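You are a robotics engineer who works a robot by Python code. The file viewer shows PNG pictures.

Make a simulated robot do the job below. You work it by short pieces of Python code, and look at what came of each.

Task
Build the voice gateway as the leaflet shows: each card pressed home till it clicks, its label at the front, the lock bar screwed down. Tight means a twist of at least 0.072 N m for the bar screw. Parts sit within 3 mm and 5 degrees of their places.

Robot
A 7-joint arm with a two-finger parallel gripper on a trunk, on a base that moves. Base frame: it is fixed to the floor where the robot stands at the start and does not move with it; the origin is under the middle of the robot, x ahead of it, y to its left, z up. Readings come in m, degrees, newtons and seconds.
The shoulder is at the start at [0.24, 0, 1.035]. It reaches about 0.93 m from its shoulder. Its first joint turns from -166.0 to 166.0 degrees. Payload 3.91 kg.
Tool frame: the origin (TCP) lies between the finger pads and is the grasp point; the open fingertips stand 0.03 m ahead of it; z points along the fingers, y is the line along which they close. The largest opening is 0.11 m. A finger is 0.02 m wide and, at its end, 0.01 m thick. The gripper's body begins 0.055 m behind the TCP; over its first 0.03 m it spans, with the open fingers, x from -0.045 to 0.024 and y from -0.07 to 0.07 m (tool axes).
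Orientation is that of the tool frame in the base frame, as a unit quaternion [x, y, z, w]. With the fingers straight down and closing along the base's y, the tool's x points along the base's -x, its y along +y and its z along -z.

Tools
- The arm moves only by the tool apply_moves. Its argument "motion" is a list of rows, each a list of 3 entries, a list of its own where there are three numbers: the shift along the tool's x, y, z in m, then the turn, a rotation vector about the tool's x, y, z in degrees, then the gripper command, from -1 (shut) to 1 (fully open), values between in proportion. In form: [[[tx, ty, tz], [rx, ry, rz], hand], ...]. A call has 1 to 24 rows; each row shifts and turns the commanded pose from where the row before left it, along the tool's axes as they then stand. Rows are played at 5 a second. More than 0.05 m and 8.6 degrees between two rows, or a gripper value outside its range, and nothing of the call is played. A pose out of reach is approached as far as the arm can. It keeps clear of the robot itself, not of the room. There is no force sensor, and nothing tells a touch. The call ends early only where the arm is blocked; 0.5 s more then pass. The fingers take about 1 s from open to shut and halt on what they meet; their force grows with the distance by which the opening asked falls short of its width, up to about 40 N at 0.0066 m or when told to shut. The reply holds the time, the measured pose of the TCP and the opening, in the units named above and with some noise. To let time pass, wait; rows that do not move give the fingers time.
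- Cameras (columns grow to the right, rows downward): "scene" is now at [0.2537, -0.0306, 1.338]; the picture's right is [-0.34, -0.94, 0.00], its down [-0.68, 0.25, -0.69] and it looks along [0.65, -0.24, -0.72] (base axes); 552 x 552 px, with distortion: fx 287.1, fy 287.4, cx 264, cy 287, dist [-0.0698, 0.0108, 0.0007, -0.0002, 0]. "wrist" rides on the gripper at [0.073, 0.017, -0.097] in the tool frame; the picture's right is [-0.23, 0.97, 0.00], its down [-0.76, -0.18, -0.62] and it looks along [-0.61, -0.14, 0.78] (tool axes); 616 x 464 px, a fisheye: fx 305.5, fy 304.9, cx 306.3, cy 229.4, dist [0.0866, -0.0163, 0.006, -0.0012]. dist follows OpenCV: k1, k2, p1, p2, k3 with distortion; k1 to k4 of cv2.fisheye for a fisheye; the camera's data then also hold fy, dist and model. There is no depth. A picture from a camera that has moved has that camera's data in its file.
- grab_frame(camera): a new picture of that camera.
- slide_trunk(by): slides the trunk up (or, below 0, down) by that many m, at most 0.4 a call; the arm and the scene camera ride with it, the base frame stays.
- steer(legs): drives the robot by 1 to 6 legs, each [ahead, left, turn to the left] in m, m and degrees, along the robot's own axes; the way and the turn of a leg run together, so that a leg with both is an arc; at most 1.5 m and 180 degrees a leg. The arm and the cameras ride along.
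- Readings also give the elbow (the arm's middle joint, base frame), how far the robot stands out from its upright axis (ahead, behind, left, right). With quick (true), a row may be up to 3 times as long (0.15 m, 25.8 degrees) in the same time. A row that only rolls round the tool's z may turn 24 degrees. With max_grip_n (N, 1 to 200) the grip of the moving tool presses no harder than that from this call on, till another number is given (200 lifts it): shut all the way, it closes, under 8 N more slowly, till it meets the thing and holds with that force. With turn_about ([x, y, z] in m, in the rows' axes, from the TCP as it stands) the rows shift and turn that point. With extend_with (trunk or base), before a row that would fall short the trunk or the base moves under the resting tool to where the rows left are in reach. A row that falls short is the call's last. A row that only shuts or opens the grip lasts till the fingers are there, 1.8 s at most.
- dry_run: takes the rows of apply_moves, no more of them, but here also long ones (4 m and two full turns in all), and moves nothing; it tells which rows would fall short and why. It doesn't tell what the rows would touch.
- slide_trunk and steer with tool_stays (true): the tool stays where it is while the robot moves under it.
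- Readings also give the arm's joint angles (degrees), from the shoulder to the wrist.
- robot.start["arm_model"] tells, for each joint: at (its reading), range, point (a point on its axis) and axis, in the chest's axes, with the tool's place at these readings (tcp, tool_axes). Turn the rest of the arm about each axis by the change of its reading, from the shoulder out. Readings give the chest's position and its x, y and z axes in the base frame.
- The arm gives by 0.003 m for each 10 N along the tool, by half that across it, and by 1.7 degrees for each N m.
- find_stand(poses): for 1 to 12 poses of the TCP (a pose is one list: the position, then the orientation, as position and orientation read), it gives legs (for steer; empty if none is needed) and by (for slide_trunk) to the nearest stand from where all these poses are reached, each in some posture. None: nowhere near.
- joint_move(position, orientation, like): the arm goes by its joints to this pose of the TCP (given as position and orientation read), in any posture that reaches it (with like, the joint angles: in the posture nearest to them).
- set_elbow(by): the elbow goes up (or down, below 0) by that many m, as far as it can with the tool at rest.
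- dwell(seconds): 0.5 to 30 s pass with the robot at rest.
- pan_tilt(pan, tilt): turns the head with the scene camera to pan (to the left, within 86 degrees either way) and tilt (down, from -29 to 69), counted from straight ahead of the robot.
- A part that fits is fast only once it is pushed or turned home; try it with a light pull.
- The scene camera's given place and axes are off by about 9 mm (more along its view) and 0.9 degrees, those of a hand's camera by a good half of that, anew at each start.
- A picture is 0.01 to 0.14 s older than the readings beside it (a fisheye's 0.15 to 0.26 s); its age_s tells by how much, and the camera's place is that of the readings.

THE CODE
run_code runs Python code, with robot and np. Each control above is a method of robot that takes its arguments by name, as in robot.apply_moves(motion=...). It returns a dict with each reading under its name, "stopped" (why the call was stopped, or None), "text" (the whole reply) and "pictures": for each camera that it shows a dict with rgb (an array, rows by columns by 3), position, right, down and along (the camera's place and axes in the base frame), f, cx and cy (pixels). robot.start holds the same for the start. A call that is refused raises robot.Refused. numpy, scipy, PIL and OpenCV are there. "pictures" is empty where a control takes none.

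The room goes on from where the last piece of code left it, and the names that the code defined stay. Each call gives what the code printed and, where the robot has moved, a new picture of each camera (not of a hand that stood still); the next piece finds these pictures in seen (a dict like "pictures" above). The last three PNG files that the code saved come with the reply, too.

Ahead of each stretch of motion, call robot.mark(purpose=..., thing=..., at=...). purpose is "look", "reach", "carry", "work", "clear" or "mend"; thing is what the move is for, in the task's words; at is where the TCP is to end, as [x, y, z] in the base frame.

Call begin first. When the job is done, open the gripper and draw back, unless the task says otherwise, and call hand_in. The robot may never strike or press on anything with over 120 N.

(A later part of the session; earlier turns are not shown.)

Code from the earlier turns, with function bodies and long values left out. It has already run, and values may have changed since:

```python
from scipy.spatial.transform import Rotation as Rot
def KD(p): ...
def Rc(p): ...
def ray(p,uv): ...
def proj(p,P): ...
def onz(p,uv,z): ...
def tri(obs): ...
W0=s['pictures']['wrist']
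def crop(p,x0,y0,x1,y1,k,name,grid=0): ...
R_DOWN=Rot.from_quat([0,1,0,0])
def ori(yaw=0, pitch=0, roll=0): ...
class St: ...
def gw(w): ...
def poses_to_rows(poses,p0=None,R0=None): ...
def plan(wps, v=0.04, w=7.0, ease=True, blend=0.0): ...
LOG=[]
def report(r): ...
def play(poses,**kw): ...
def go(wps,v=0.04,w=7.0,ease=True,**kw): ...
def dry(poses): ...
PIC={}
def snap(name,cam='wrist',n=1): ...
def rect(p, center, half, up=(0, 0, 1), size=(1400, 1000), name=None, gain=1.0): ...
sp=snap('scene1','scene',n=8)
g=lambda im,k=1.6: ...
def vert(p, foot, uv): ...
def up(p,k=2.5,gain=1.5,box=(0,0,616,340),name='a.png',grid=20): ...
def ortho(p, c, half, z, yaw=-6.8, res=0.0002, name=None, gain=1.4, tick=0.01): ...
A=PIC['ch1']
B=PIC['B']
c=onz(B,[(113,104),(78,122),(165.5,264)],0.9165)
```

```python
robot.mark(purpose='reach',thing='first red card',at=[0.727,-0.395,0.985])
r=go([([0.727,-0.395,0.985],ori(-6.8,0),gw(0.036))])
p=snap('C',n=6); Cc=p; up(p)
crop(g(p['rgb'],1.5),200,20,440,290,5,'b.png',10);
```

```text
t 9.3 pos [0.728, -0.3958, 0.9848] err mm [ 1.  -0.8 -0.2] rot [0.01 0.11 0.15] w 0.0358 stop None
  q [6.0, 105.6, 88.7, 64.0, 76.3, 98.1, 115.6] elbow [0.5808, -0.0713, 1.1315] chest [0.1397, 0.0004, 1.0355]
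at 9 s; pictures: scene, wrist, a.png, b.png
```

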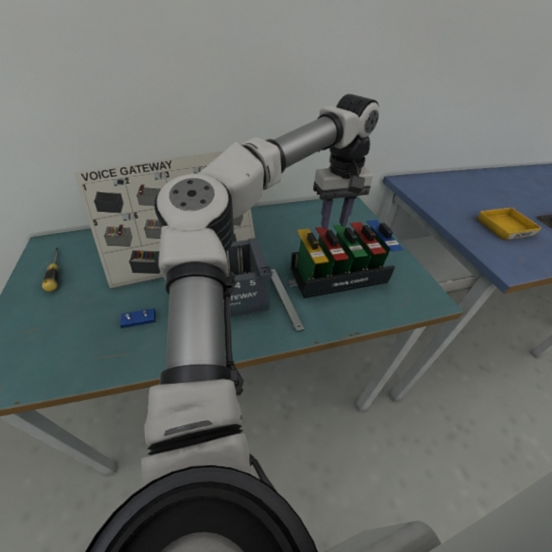

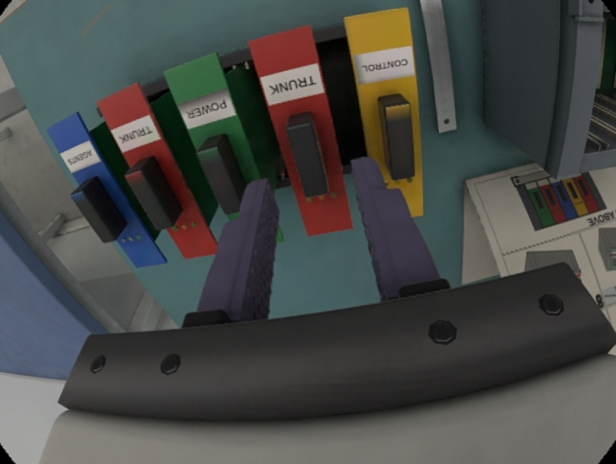

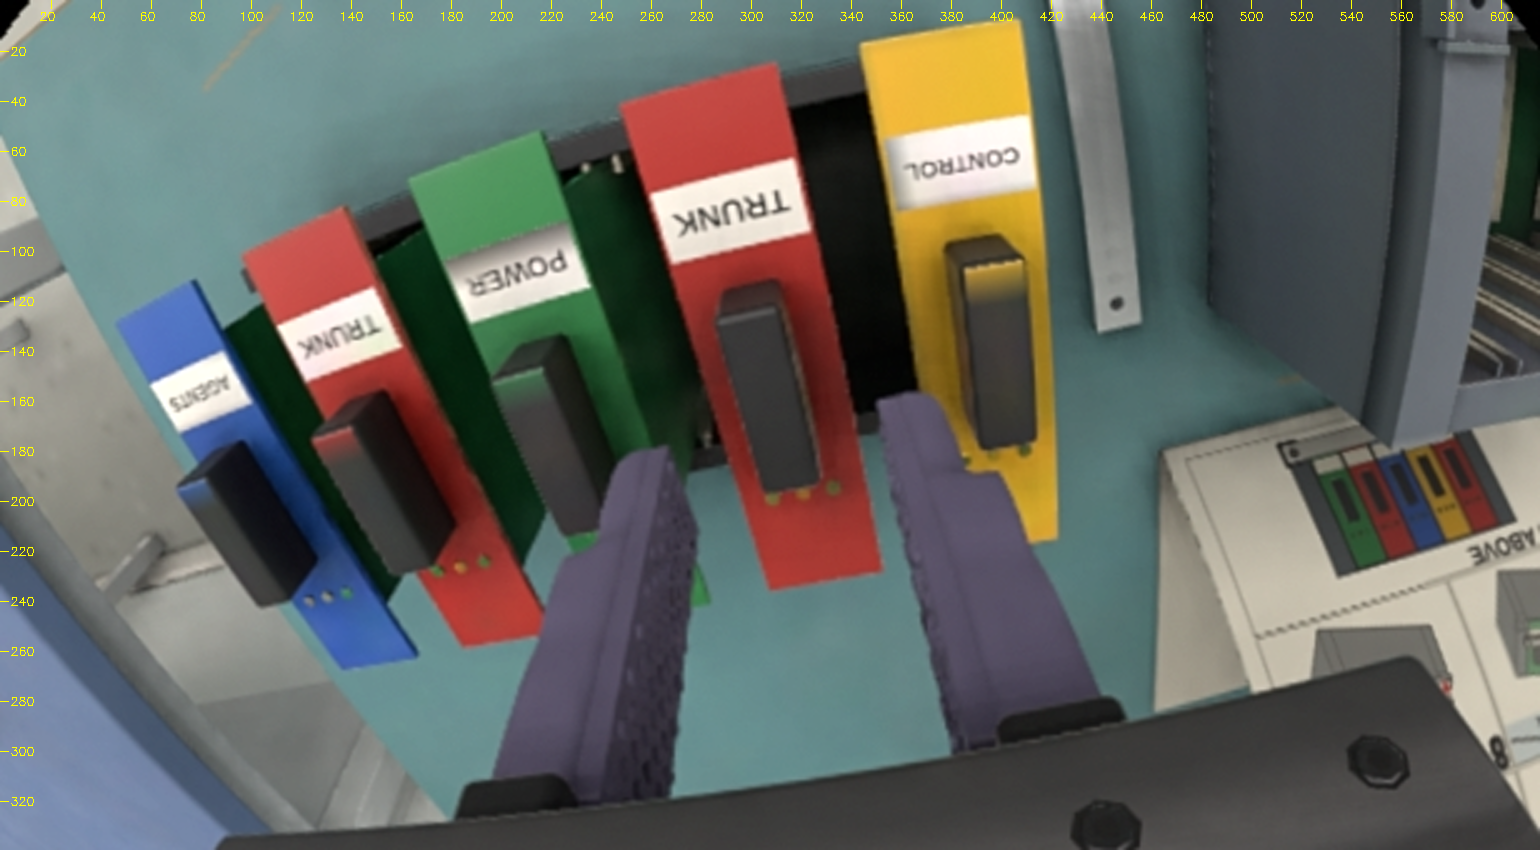

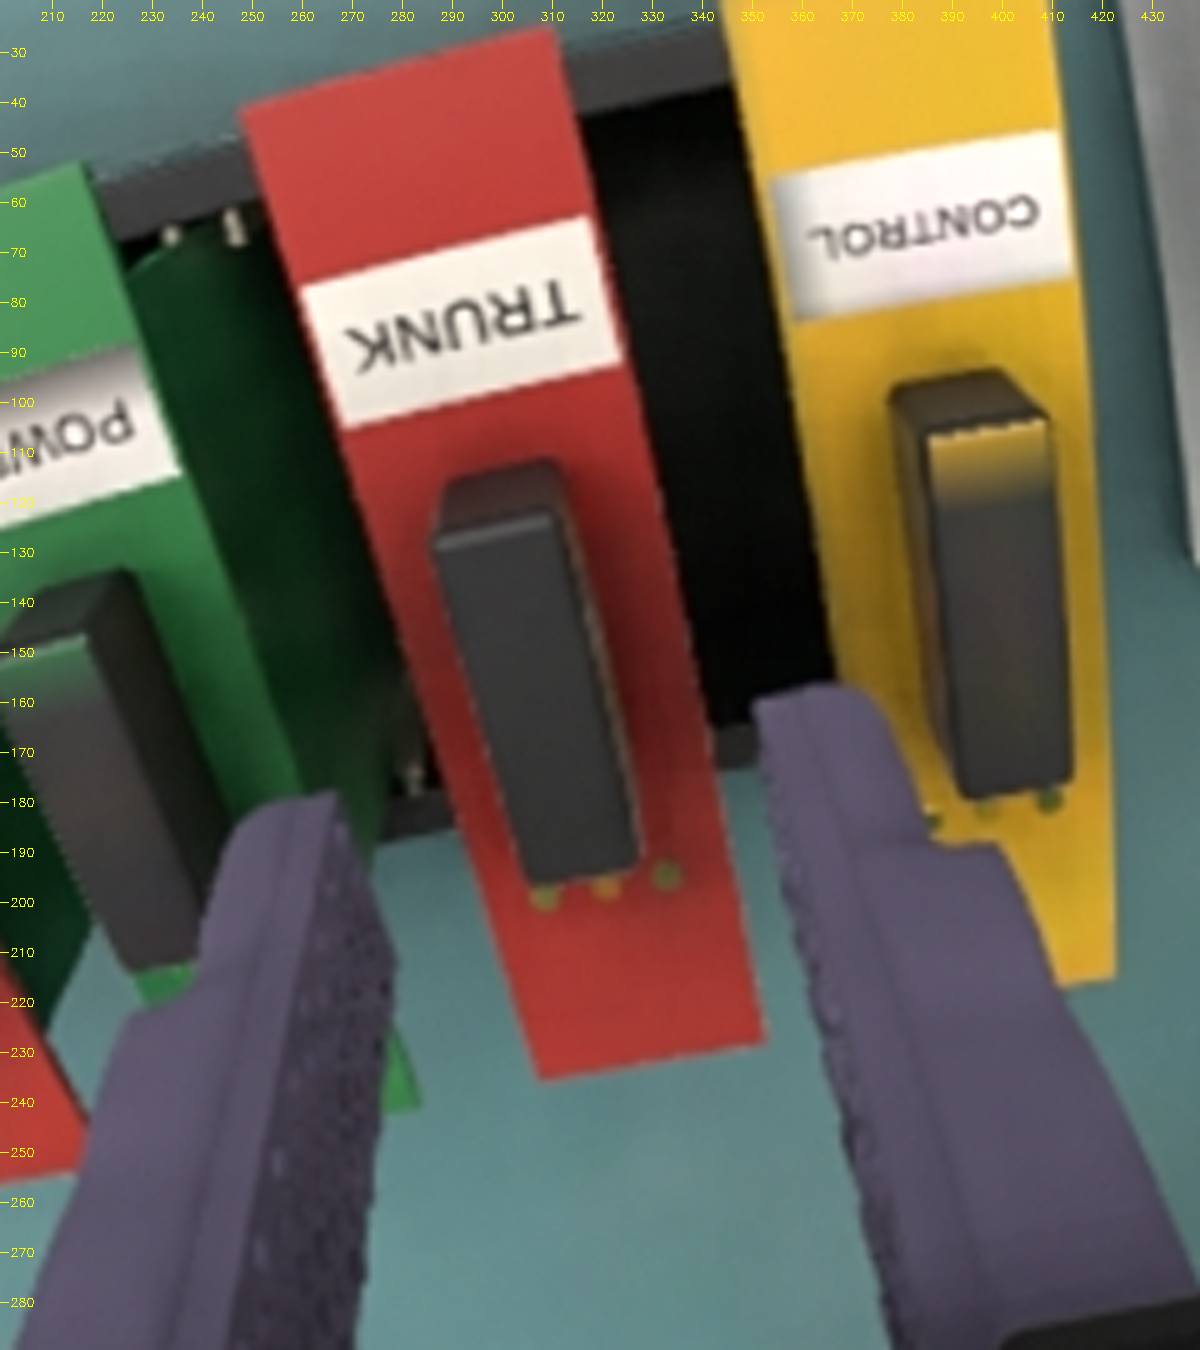

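```python
# nominal mount from the start picture
RM=Rot.from_matrix(R_DOWN.inv().as_matrix()@Rc(W0)); TM=np.array([0.073,0.017,-0.097])
def toolpose(p):
    R=Rot.from_matrix(Rc(p))*RM.inv(); return np.array(p['position'])-R.apply(TM),R
for r_,nm in zip(LOG,['leaf1','ch1','B','C']):
    q=PIC[nm]; t,R=toolpose(q); t2,R2=toolpose(r_['pictures']['wrist'])
    print(nm,'cam-cmd',np.round((t-q['cmd'][0])*1e3,2),(R*q['cmd'][1].inv()).as_rotvec(degrees=True),'read-cam',np.round((np.array(r_['position'])-t2)*1e3,2),(Rot.from_quat(r_['orientation'])*R2.inv()).as_rotvec(degrees=True), 'later',np.round((t-t2)*1e3,2))
crop(g(Cc['rgb'],1.5),225,145,405,320,8,'a.png',10)
crop(g(A['rgb'],1.5),150,180,240,300,8,'b.png',10)
crop(g(A['rgb'],1.5),420,130,520,250,8,'c.png',10);
```

```text
Traceback (most recent call last):
  File "code15", line 7, in <module>
    q=PIC[nm]; t,R=toolpose(q); t2,R2=toolpose(r_['pictures']['wrist'])
                                               ~~~~~~~~~~~~~~^^^^^^^^^
KeyError: 'wrist'
at 9 s; pictures: none, as the robot has not moved
```

```python
for r_,nm in zip(LOG,['leaf1','ch1','B','C']):
    q=PIC[nm]; t,R=toolpose(q)
    print(nm,'cam-cmd',np.round((t-q['cmd'][0])*1e3,2),(R*q['cmd'][1].inv()).as_rotvec(degrees=True),'read-cam',np.round((np.array(r_['position'])-t)*1e3,2),(Rot.from_quat(r_['orientation'])*R.inv()).as_rotvec(degrees=True))
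print(LOG[-1].keys())
crop(g(Cc['rgb'],1.5),225,145,405,320,8,'a.png',10)
crop(g(A['rgb'],1.5),150,180,240,300,8,'b.png',10)
crop(g(A['rgb'],1.5),420,130,520,250,8,'c.png',10);
```

```text
leaf1 cam-cmd [ 1.06 -2.09 -0.66] [-0.0623  0.2518  0.1328] read-cam [ 0.64 -0.11 -1.34] [-0.0266  0.0569 -0.0097]
ch1 cam-cmd [-0.71 -2.38  1.72] [-0.2539 -0.029  -0.0693] read-cam [ 0.71  1.18 -1.72] [ 0.0148 -0.0304  0.22  ]
B cam-cmd [-0.19 -0.93  0.4 ] [-0.1342 -0.0358  0.1774] read-cam [ 0.39  0.23 -2.2 ] [ 0.0131 -0.0718 -0.0295]
C cam-cmd [ 1.33 -0.7   1.4 ] [0.1842 0.2623 0.0058] read-cam [-0.33 -0.1  -1.6 ] [-0.1771 -0.1481  0.1422]
dict_keys(['stopped', 'text', 't', 'position', 'orientation', 'gripper_width', 'joint angles', 'elbow', "joints allow a turn about the tool's z of", 'trunk travel left (down, up)', 'robot x, y, heading', 'stands out', 'chest position', 'chest axes', 'head pan, tilt', 'pictures'])
at 9 s; pictures: a.png, b.png, c.png
```

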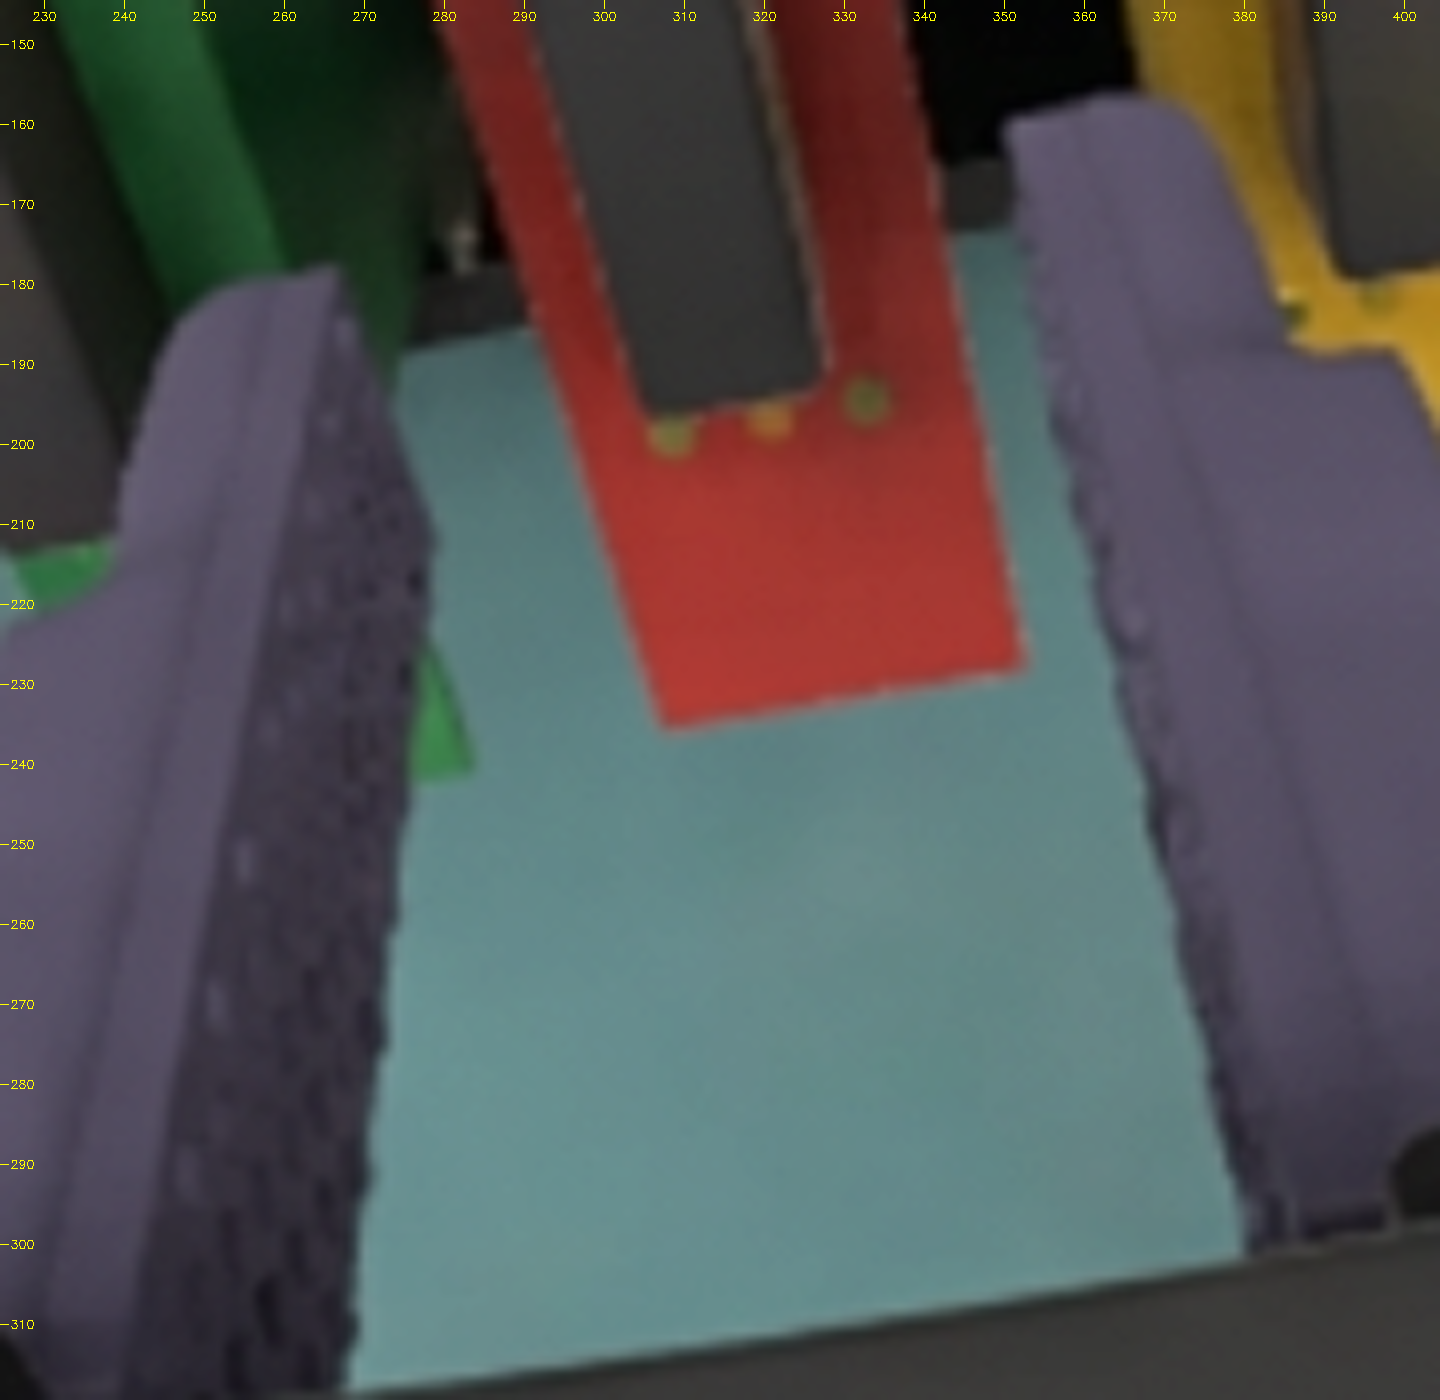

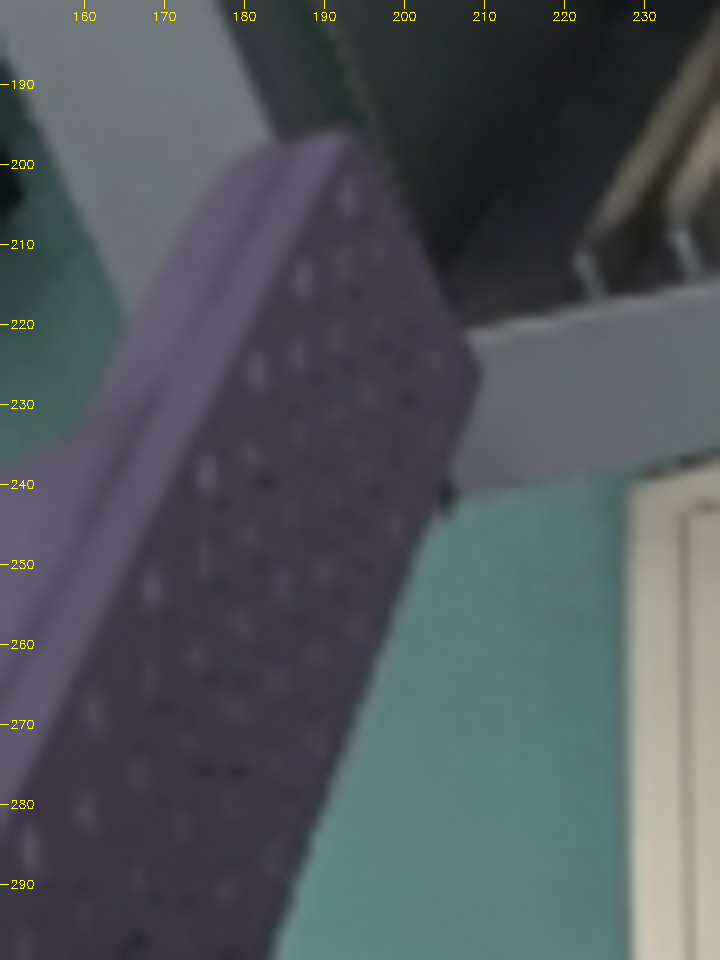

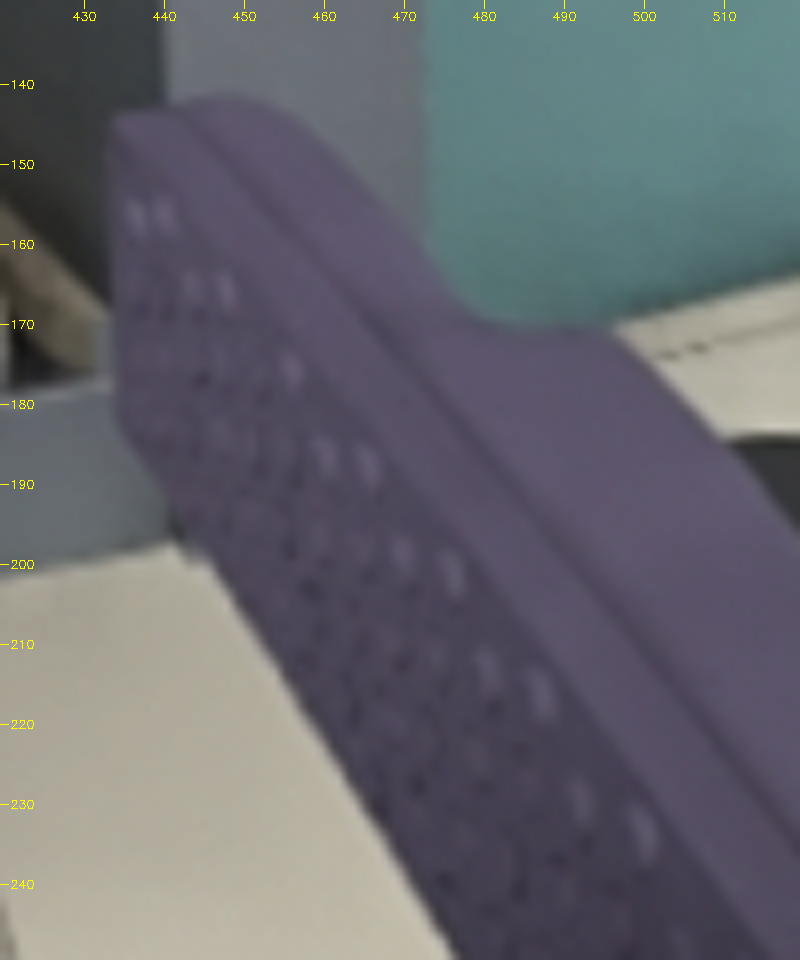

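```python
from scipy.optimize import least_squares
PIC['W0']=dict(W0); PIC['S']=sp
TM=np.array([0.073,0.017,-0.0985])
OBS=[]  # (view, point name, u, v, sigma)
def add(view,sig=0.4,**kw):
    for k,uv in kw.items(): OBS.append((view,k,uv[0],uv[1],sig))
add('ch1',holeR=(122.4,81.4),barN=(114.25,23.75),gf5R=(174.1,81.75),gf5L=(187.75,76.9),gf4R=(224.5,63.9),gf4L=(240.1,59.25),gf3R=(280.75,47.6),gf3L=(297.4,42.9),gf2L=(357.25,30.25),gf1R=(400.25,23.5),gf1L=(415.75,21.25),
    cb3R=(315.4,140.5),cb3L=(325.6,138.25),cb2R=(349.6,133.5),cb2L=(359.75,131.1),cb1R=(383.5,127),cb1L=(393.75,124.9),cb4R=(281.75,147.75),cb4L=(291.9,145.5),
    gb5R=(222.2,210.8),gb5L=(234.2,208.2),gb4R=(267.5,201),gb3R=(316.7,190.3),gb3L=(332,189.2))
add('ch1',0.8,yFL=(17.7,142.5),yBL=(90.7,273.5),leafBR=(228,239.7),scr1=(498,49.8),scr2=(533,47.8))
add('B',holeR=(396.6,17.25),gf5R=(452.75,32.75),gf5L=(468,31.75),gf4R=(505.75,28.9),gf4L=(519.5,28.5),cb4R=(441.4,109.5),cb4L=(450.25,108.1),cb3R=(472.25,105.1),cb3L=(480.75,103.9),cb2R=(501.25,101.6),cb2L=(509.5,100.5),cb1R=(528,98.75),cb1L=(535.75,97.9),
    gb5R=(454.75,172.6),gb5L=(467.6,171.1),gb4R=(498.6,165.75),gb4L=(510.5,164.5),gb3R=(538.1,160.1),gb3L=(548.4,158.25),
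    yFL=(182.2,76),yFR=(135.5,94.7),ylFL=(193,109.3),ylBL=(202.3,133.5),rFL=(113.2,104),rFR=(77.7,121.8),rlFL=(125.3,133.7),rlFR=(92,147.2),rlBL=(136.5,155.3),rlBR=(103.7,167.8),rBR=(165.8,264.7),yBL=(255.6,249.7),barF=(326.8,147.3))
add('B',0.8,leafBR=(359.8,202))
add('C',rFL=(310.1,24.9),rFR=(247.5,41.3),rlFL=(316.9,62.5),rlFR=(259.7,77.1),rlBL=(323.9,92.1),rlBR=(268.5,105.5),rBR=(307.5,235.9),rBL=(352.9,228.1),ylFL=(410.7,45.3),ylBL=(414.1,74.5),yBL=(422.7,214.7),barF=(446,120.5))
add('C',0.8,yFR=(343.3,17),yFL=(407.3,7),leafBR=(463,179.5))
add('W0',0.7,barN=(382,243.5))
add('S',0.5,holeR=(264.5,271.5),holeL=(174,286.3),barN=(298.2,326),barF=(272,271.9),yFL=(315,263),yFR=(328,260.5),yBL=(296.7,229.5),scr1=(143.9,312.4),scr2=(126.8,315.3),sdtip=(56.7,248.5))
add('leaf1',0.8,sdtip=(547.5,70))
FING=[(0.11,-1,1,193.3,195.3),(0.11,-1,-1,209.8,226),(0.11,1,1,433,143.5),(0.11,1,-1,433.8,182),(0.06,-1,1,241.2,183.7),(0.06,-1,-1,255.5,217),(0.036,-1,1,266.6,177.5),(0.036,-1,-1,279.1,211.4),(0.036,1,1,349.9,159.6)]
def mkcam(p,t,R):
    q=dict(p); M=R.as_matrix(); q['position']=t; q['right'],q['down'],q['along']=M[:,0],M[:,1],M[:,2]; return q
def Rz(a): return np.array([[np.cos(a),-np.sin(a),0],[np.sin(a),np.cos(a),0],[0,0,1.]])
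def modelpt(n,P):
    ch=lambda x,y,z: np.array([P['cx'],P['cy'],0])+Rz(P['cyaw'])@np.array([x,y,z])
    if n[:2] in('gf','gb','cb') and n[2].isdigit():
        y=P['gy']+(3-int(n[2]))*P['pitch']; sg=1 if n[3]=='L' else -1
        if n[:2]=='cb': return ch(P['cbx'],y+sg*P['cbw'],P['cbz'])
        return ch(P['gx']*(1 if n[1]=='b' else -1),y+sg*P['gw'],P['gz'])
    if n in('holeR','holeL'): return ch(P['hx'],P['hy']*(1 if n=='holeL' else -1),P['hz'])
    return None
P0=dict(cx=0.75,cy=-0.11,cyaw=-0.12,gy=0.008,pitch=0.033,gx=0.045,gw=0.0045,gz=0.914,cbx=0.04,cbw=0.005,cbz=0.8,hx=-0.057,hy=0.1,hz=0.917,fw=0.01,fz=0.03,fy=0.0)
def bundle(verbose=True,extra=None):
    views=sorted({o[0] for o in OBS}); names=sorted({o[1] for o in OBS if modelpt(o[1],P0) is None})
    X0=[]
    for n in names:
        ob=[(PIC[o[0]],o[2:4]) for o in OBS if o[1]==n]
        X0.append(tri(ob)[0] if len(ob)>1 else onz(*ob[0],0.916))
    keys=list(P0); x0=np.r_[np.zeros(12),np.zeros(6*len(views)),[P0[k] for k in keys],np.ravel(X0)]
    def unpack(x):
        cams={}; tm=TM+x[0:3]; rm=RM*Rot.from_rotvec(x[3:6])
        for i,v in enumerate(views):
            d=x[12+6*i:18+6*i]; p=PIC[v]
            if p['model']=='fisheye':
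                t,R=toolpose(p); t=t+d[:3]; R=Rot.from_rotvec(d[3:])*R; cams[v]=mkcam(p,t+R.apply(tm),R*rm)
            else:
                R=Rot.from_matrix(Rc(p)); cams[v]=mkcam(p,p['position']+R.apply(x[6:9])+d[:3],Rot.from_rotvec(d[3:])*R*Rot.from_rotvec(x[9:12]))
        k=12+6*len(views); P=dict(zip(keys,x[k:k+len(keys)])); X=dict(zip(names,x[k+len(keys):].reshape(-1,3)))
        return cams,P,X,tm,rm
    byv={v:[o for o in OBS if o[0]==v] for v in views}
    def res(x,show=False):
        cams,P,X,tm,rm=unpack(x); out=[]
        for v in views:
            ob=byv[v]; pts=[X[o[1]] if o[1] in X else modelpt(o[1],P) for o in ob]
            e=np.atleast_2d(proj(cams[v],pts))-np.array([o[2:4] for o in ob])
            if show: print(v,'rms',np.sqrt((e**2).mean()).round(2),[(o[1],d.round(1).tolist()) for o,d in zip(ob,e) if abs(d).max()>0.8])
            out.append((e/np.array([o[4] for o in ob])[:,None]).ravel())
        ct=mkcam(W0,tm,rm); F=np.array(FING)
        e=proj(ct,np.c_[F[:,2]*P['fw'],F[:,1]*(F[:,0]/2+P['fy']),np.full(len(F),P['fz'])])-F[:,3:]
        if show: print('fing',e.round(1).tolist())
        out.append(e.ravel()/0.6)
        out.append([(P['fw']-0.01)/0.001,(P['fz']-0.03)/0.001,P['fy']/0.001])
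        out.append(x[0:3]/0.004);out.append(x[3:6]/np.radians(0.5));out.append(x[6:9]/0.009);out.append(x[9:12]/np.radians(0.9))
        d=x[12:12+6*len(views)].reshape(-1,6); out.append((d[:,:3]/0.0004).ravel()); out.append((d[:,3:]/np.radians(0.1)).ravel())
        if extra: out.append(extra(P,X))
        return np.concatenate(out)
    sol=least_squares(res,x0,x_scale=0.001,loss='soft_l1',f_scale=2)
    cams,P,X,tm,rm=unpack(sol.x)
    if verbose:
        res(sol.x,True); sd=np.sqrt(np.diag(np.linalg.pinv(sol.jac.T@sol.jac)))
        print('mount',tm,np.degrees(sol.x[3:6]),'sd',sd[:3],np.degrees(sd[3:6]),'scene',sol.x[6:9],np.degrees(sol.x[9:12]))
        for i,v in enumerate(views): print(v,(sol.x[12+6*i:15+6*i]*1e3).round(2),np.degrees(sol.x[15+6*i:18+6*i]).round(2))
        k=12+6*len(views); print({a:(round(P[a],4),round(sd[k+i],4)) for i,a in enumerate(keys)}, np.degrees(P['cyaw']))
        print({a:b.round(4).tolist() for a,b in X.items()})
    return cams,P,X,tm,rm,sol.x
def extra(P,X):
    zs=[X[k][2] for k in('rFL','rFR','rBL','rBR','yFL','yFR','yBL')]
    return np.r_[(np.array(zs)-np.mean(zs))/0.0004,(X['barN'][2]-X['barF'][2])/0.0003,(np.linalg.norm(X['barN']-X['barF'])-2*P['hy'])/0.0003,(X['scr1'][2]-X['scr2'][2])/0.0003]
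cams,P,X,tm,rm,xs=bundle(extra=extra)
```

```text
B rms 0.25 [('gb5R', [-0.1, 1.1])]
C rms 0.19 []
S rms 0.16 []
W0 rms 0.9 [('barN', [-0.6, 1.1])]
ch1 rms 0.37 [('gb3L', [-0.9, -1.3]), ('yBL', [0.3, 1.7])]
leaf1 rms 0.15 []
fing [[0.1, -0.2], [-0.1, 0.3], [0.1, 0.5], [-0.3, -0.2], [0.4, -0.4], [-0.1, -0.3], [-0.0, -0.1], [-0.2, 0.5], [0.2, -0.1]]
mount [ 0.0691  0.0134 -0.0904] [ 0.2007 -0.1823  0.4684] sd [0.0005 0.0003 0.0012] [0.1578 0.1008 0.0941] scene [ 0.0083 -0.0022  0.0039] [0.0138 0.7067 0.0764]
B [ 0.31 -0.09  0.21] [ 0.06  0.09 -0.01]
C [-0.74  0.03 -0.02] [-0.01  0.01 -0.  ]
S [ 0.   -0.02 -0.  ] [-0.    0.   -0.01]
W0 [ 0.12 -0.14  0.09] [-0.04 -0.07 -0.05]
ch1 [ 0.15  0.24 -0.25] [ 0.02 -0.04  0.08]
leaf1 [-0.01 -0.01 -0.03] [-0.01  0.01  0.  ]
{'cx': (np.float64(0.7502), np.float64(0.0005)), 'cy': (np.float64(-0.1163), np.float64(0.0006)), 'cyaw': (np.float64(-0.1194), np.float64(0.0021)), 'gy': (np.float64(0.0076), np.float64(0.0005)), 'pitch': (np.float64(0.0338), np.float64(0.0001)), 'gx': (np.float64(0.0454), np.float64(0.0001)), 'gw': (np.float64(0.0048), np.float64(0.0001)), 'gz': (np.float64(0.9045), np.float64(0.0013)), 'cbx': (np.float64(0.0398), np.float64(0.0004)), 'cbw': (np.float64(0.005), np.float64(0.0001)), 'cbz': (np.float64(0.7926), np.float64(0.0016)), 'hx': (np.float64(-0.0576), np.float64(0.0002)), 'hy': (np.float64(0.0967), np.float64(0.0005)), 'hz': (np.float64(0.9085), np.float64(0.0014)), 'fw': (np.float64(0.0097), np.float64(0.0001)), 'fz': (np.float64(0.0294), np.float64(0.001)), 'fy': (np.float64(0.0008), np.float64(0.0002))} -6.843818468416495
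{'barF': [0.7915, -0.2722, 0.788], 'barN': [0.5985, -0.2611, 0.788], 'leafBR': [0.8692, -0.2583, 0.7857], 'rBL': [0.795, -0.3886, 0.9076], 'rBR': [0.7907, -0.4208, 0.9074], 'rFL': [0.6641, -0.373, 0.9076], 'rFR': [0.6604, -0.4053, 0.9075], 'rlBL': [0.6995, -0.3781, 0.909], 'rlBR': [0.6963, -0.4089, 0.9078], 'rlFL': [0.6835, -0.3763, 0.9087], 'rlFR': [0.68, -0.4071, 0.9077], 'scr1': [0.7533, 0.0748, 0.8026], 'scr2': [0.7582, 0.1146, 0.8026], 'sdtip': [1.1274, 0.3222, 0.7889], 'yBL': [0.8005, -0.3391, 0.9079], 'yFL': [0.6699, -0.3235, 0.9075], 'yFR': [0.6661, -0.3559, 0.9074], 'ylBL': [0.705, -0.3289, 0.9092], 'ylFL': [0.6896, -0.3269, 0.9085]}
at 9 s; pictures: none, as the robot has not moved
```

```python
CAL=St(); CAL.tm=tm; CAL.rm=rm; CAL.s=xs[6:12].copy()
def cal(p):
    if p['model']=='fisheye':
        t,R=toolpose(p); q=mkcam(p,t+R.apply(CAL.tm),R*CAL.rm); q['tool']=(t,R); return q
    R=Rot.from_matrix(Rc(p)); return mkcam(p,p['position']+R.apply(CAL.s[:3]),R*Rot.from_rotvec(CAL.s[3:]))
yaw=np.degrees(P['cyaw'])
ortho(cams['ch1'],(P['cx'],P['cy']),(0.08,0.12),0.9085,yaw,0.00015,'a.png',1.6)
rc=np.mean([X[k] for k in('rFL','rFR','rBL','rBR')],0); print(rc)
ortho(cams['C'],rc+Rz(P['cyaw'])@np.array([0,-0.05,0]),(0.075,0.125),0.9075,yaw,0.00015,'b.png',1.5)
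ortho(cams['B'],rc+Rz(P['cyaw'])@np.array([0,0.0,0]),(0.075,0.125),0.9075,yaw,0.00015,'c.png',1.5);
print(Rz(-P['cyaw'])@(tri([(cams['C'],(233.7,66.5)),(cams['B'],(72,139))])[0]-rc),Rz(-P['cyaw'])@(tri([(cams['C'],(246.3,65)),(cams['B'],(79.5,137))])[0]-rc))
```

```text
[ 0.7275 -0.3969  0.9075]
[-0.0563 -0.027   0.0015] [-0.0551 -0.0205  0.0009]
at 9 s; pictures: a.png, b.png, c.png
```

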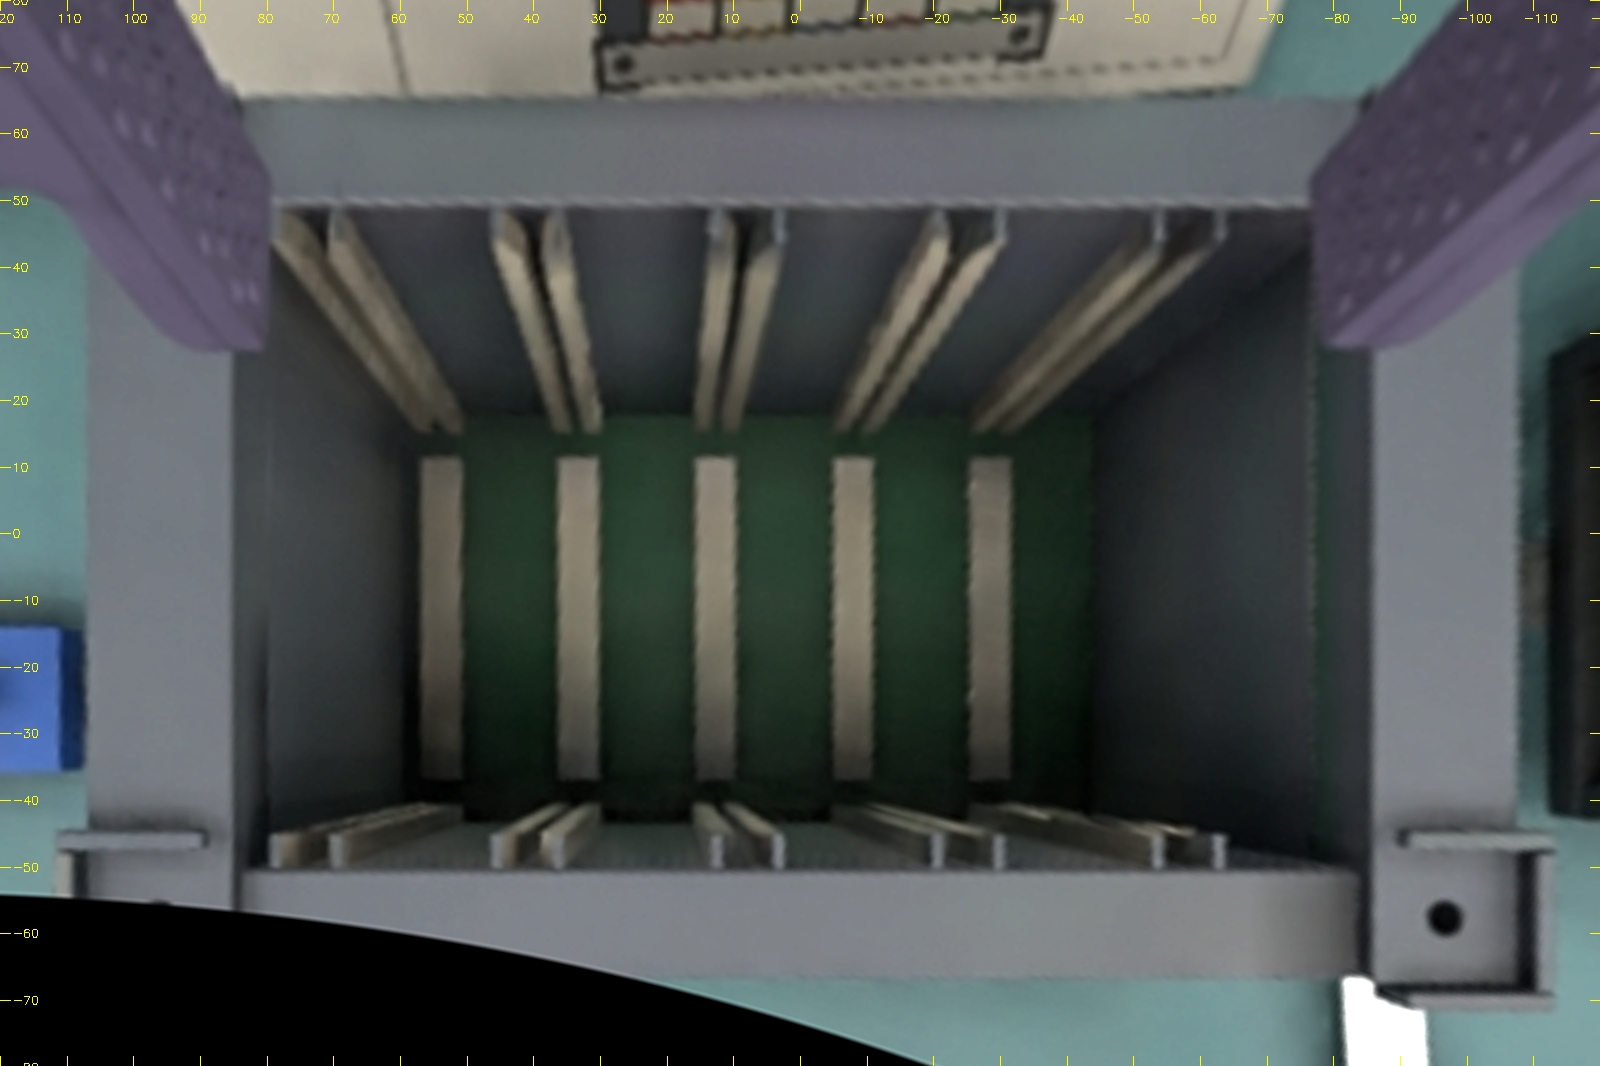

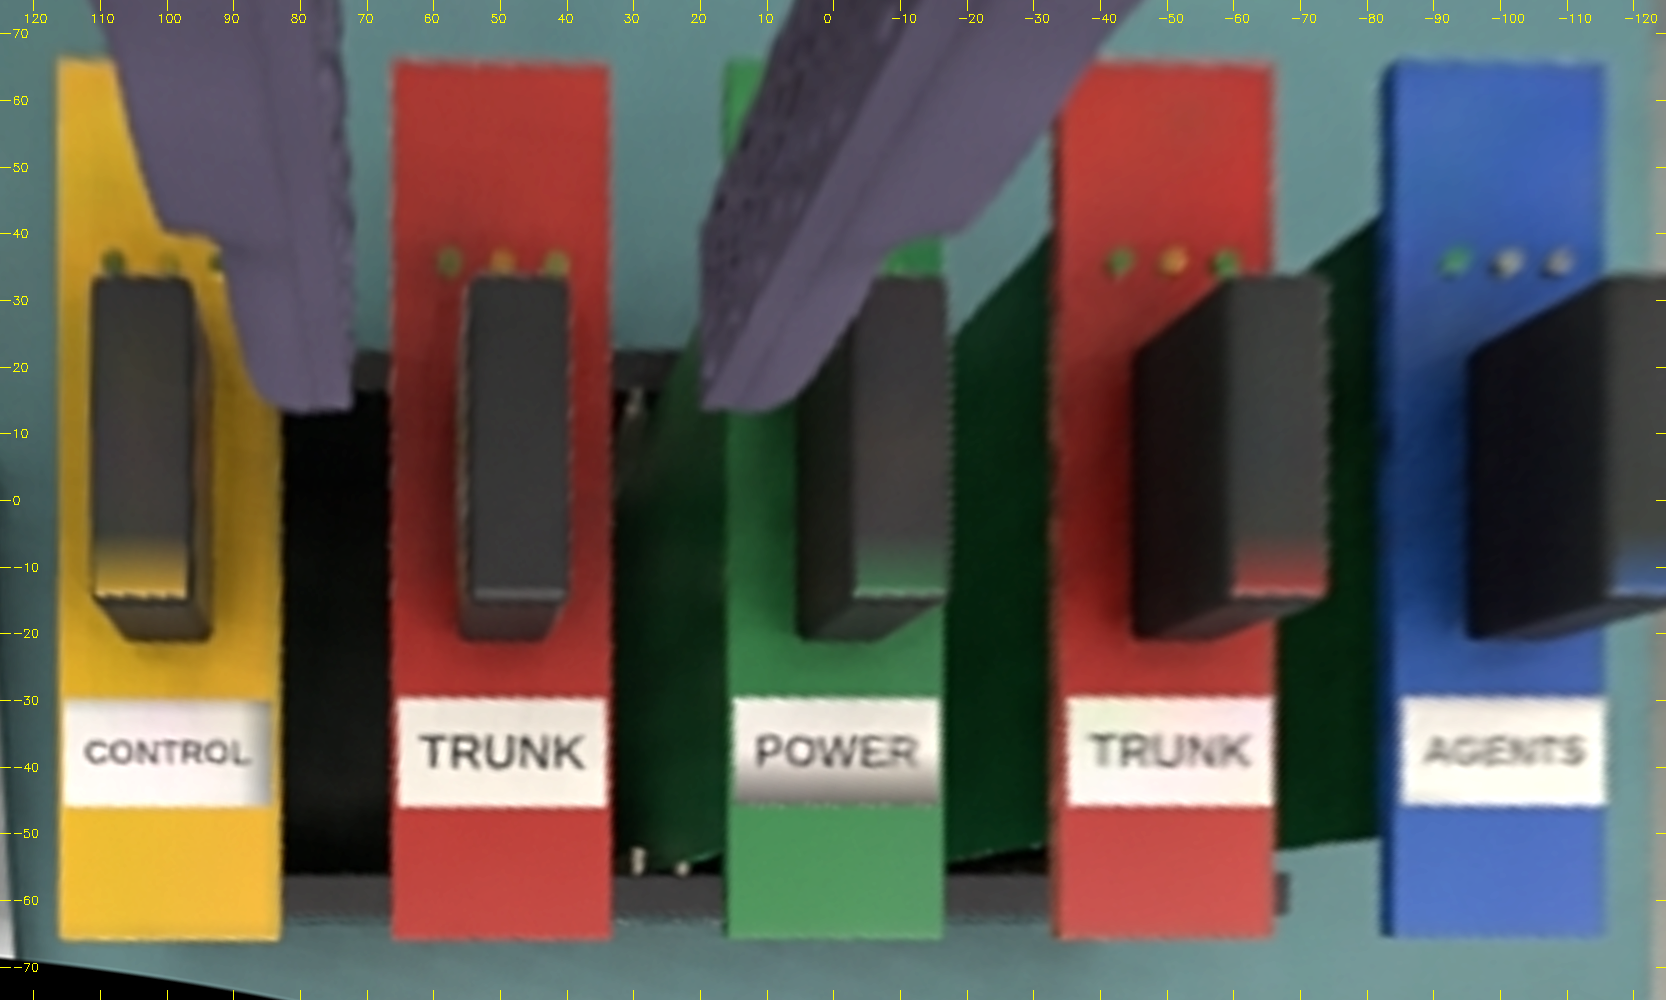

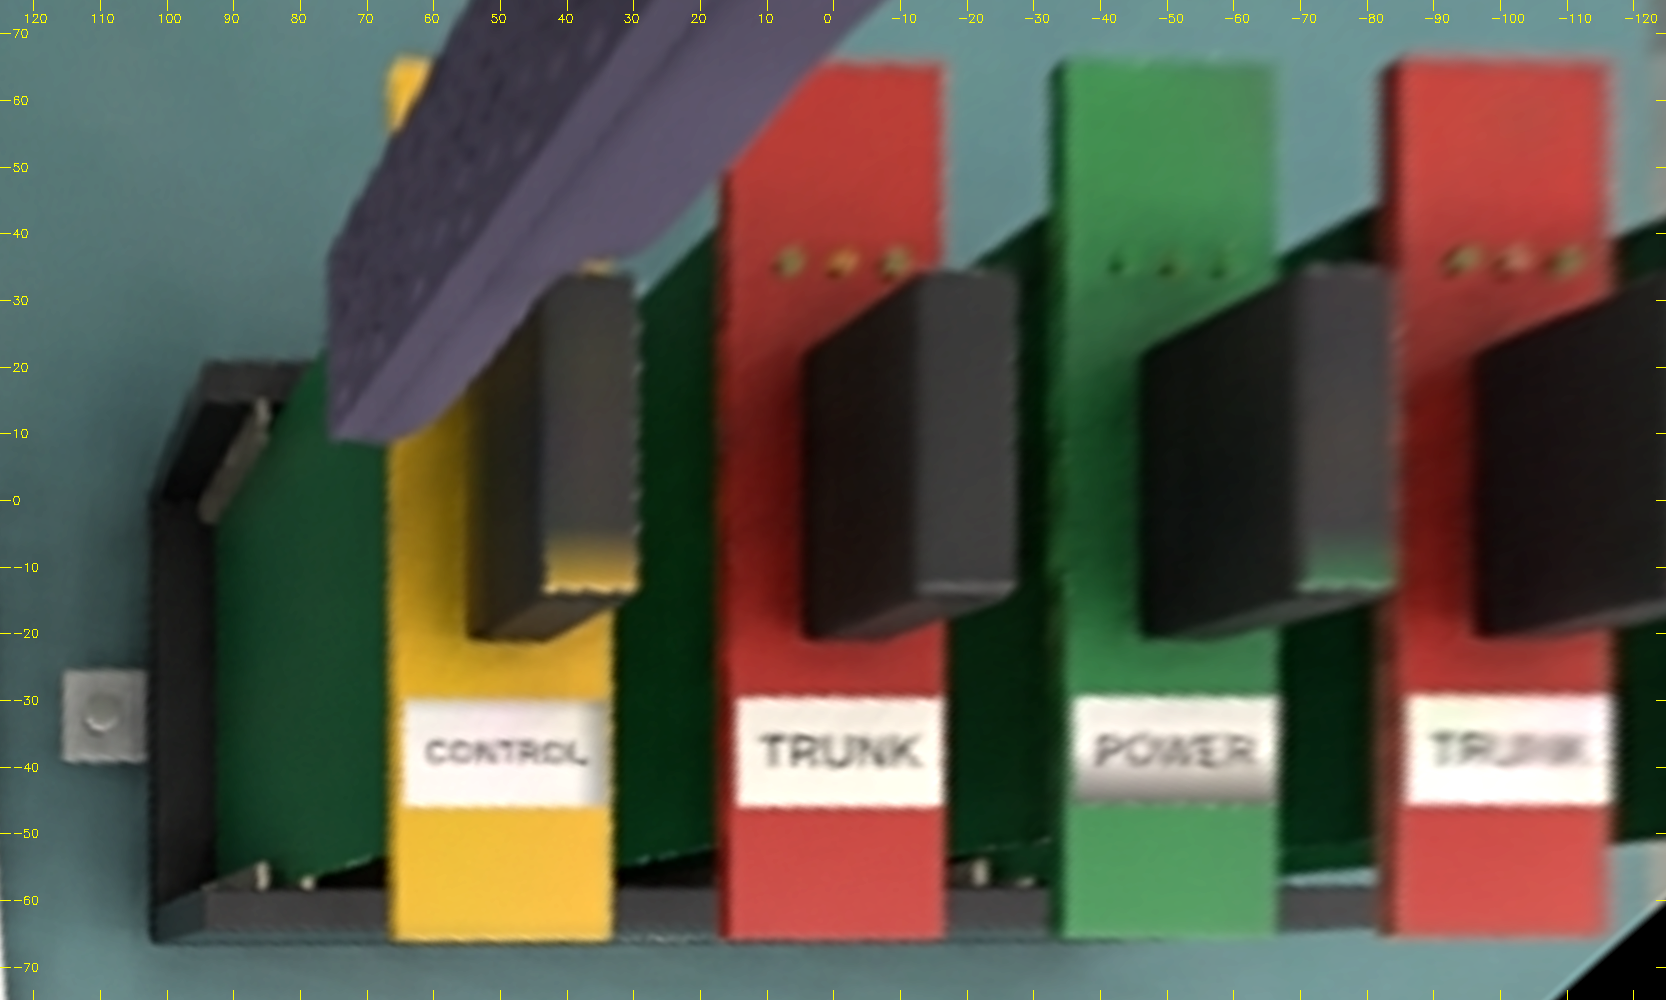

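```python
Rch=Rz(P['cyaw'])
ob=[('B',0.05,-1,(208.1,83.2)),('B',0.05,1,(220.0,82.5)),('B',-0.10,1,(79.6,137.3)),('C',-0.05,-1,(233.7,66.7)),('C',-0.05,1,(246.5,66))]
def f(x): return np.concatenate([proj(cams[v],rc*[1,1,0]+Rch@np.array([x[0],y+x[1]+sg*x[2],x[3]]))-uv for v,y,sg,uv in ob])
sol=least_squares(f,[-0.048,0.008,0.0048,0.84],x_scale=0.001);print(sol.x,sol.fun)
for v in 'BC': print(Rch.T@(cams[v]['position']-rc))
crop(g(cams['ch1']['rgb'],2.2),0,100,160,300,7,'a.png',10)
crop(g(sp['rgb'],2.2),280,215,410,305,11,'b.png',10);
```

```text
[-0.0484  0.0101  0.0047  0.8394] [ 0.9917  1.5095  0.1623 -1.3512 -0.6675 -0.8261  0.0829  1.7501 -0.7478
 -1.1856]
[-0.0766  0.1392  0.172 ]
[-0.0688  0.0143  0.1681]
at 9 s; pictures: a.png, b.png
```

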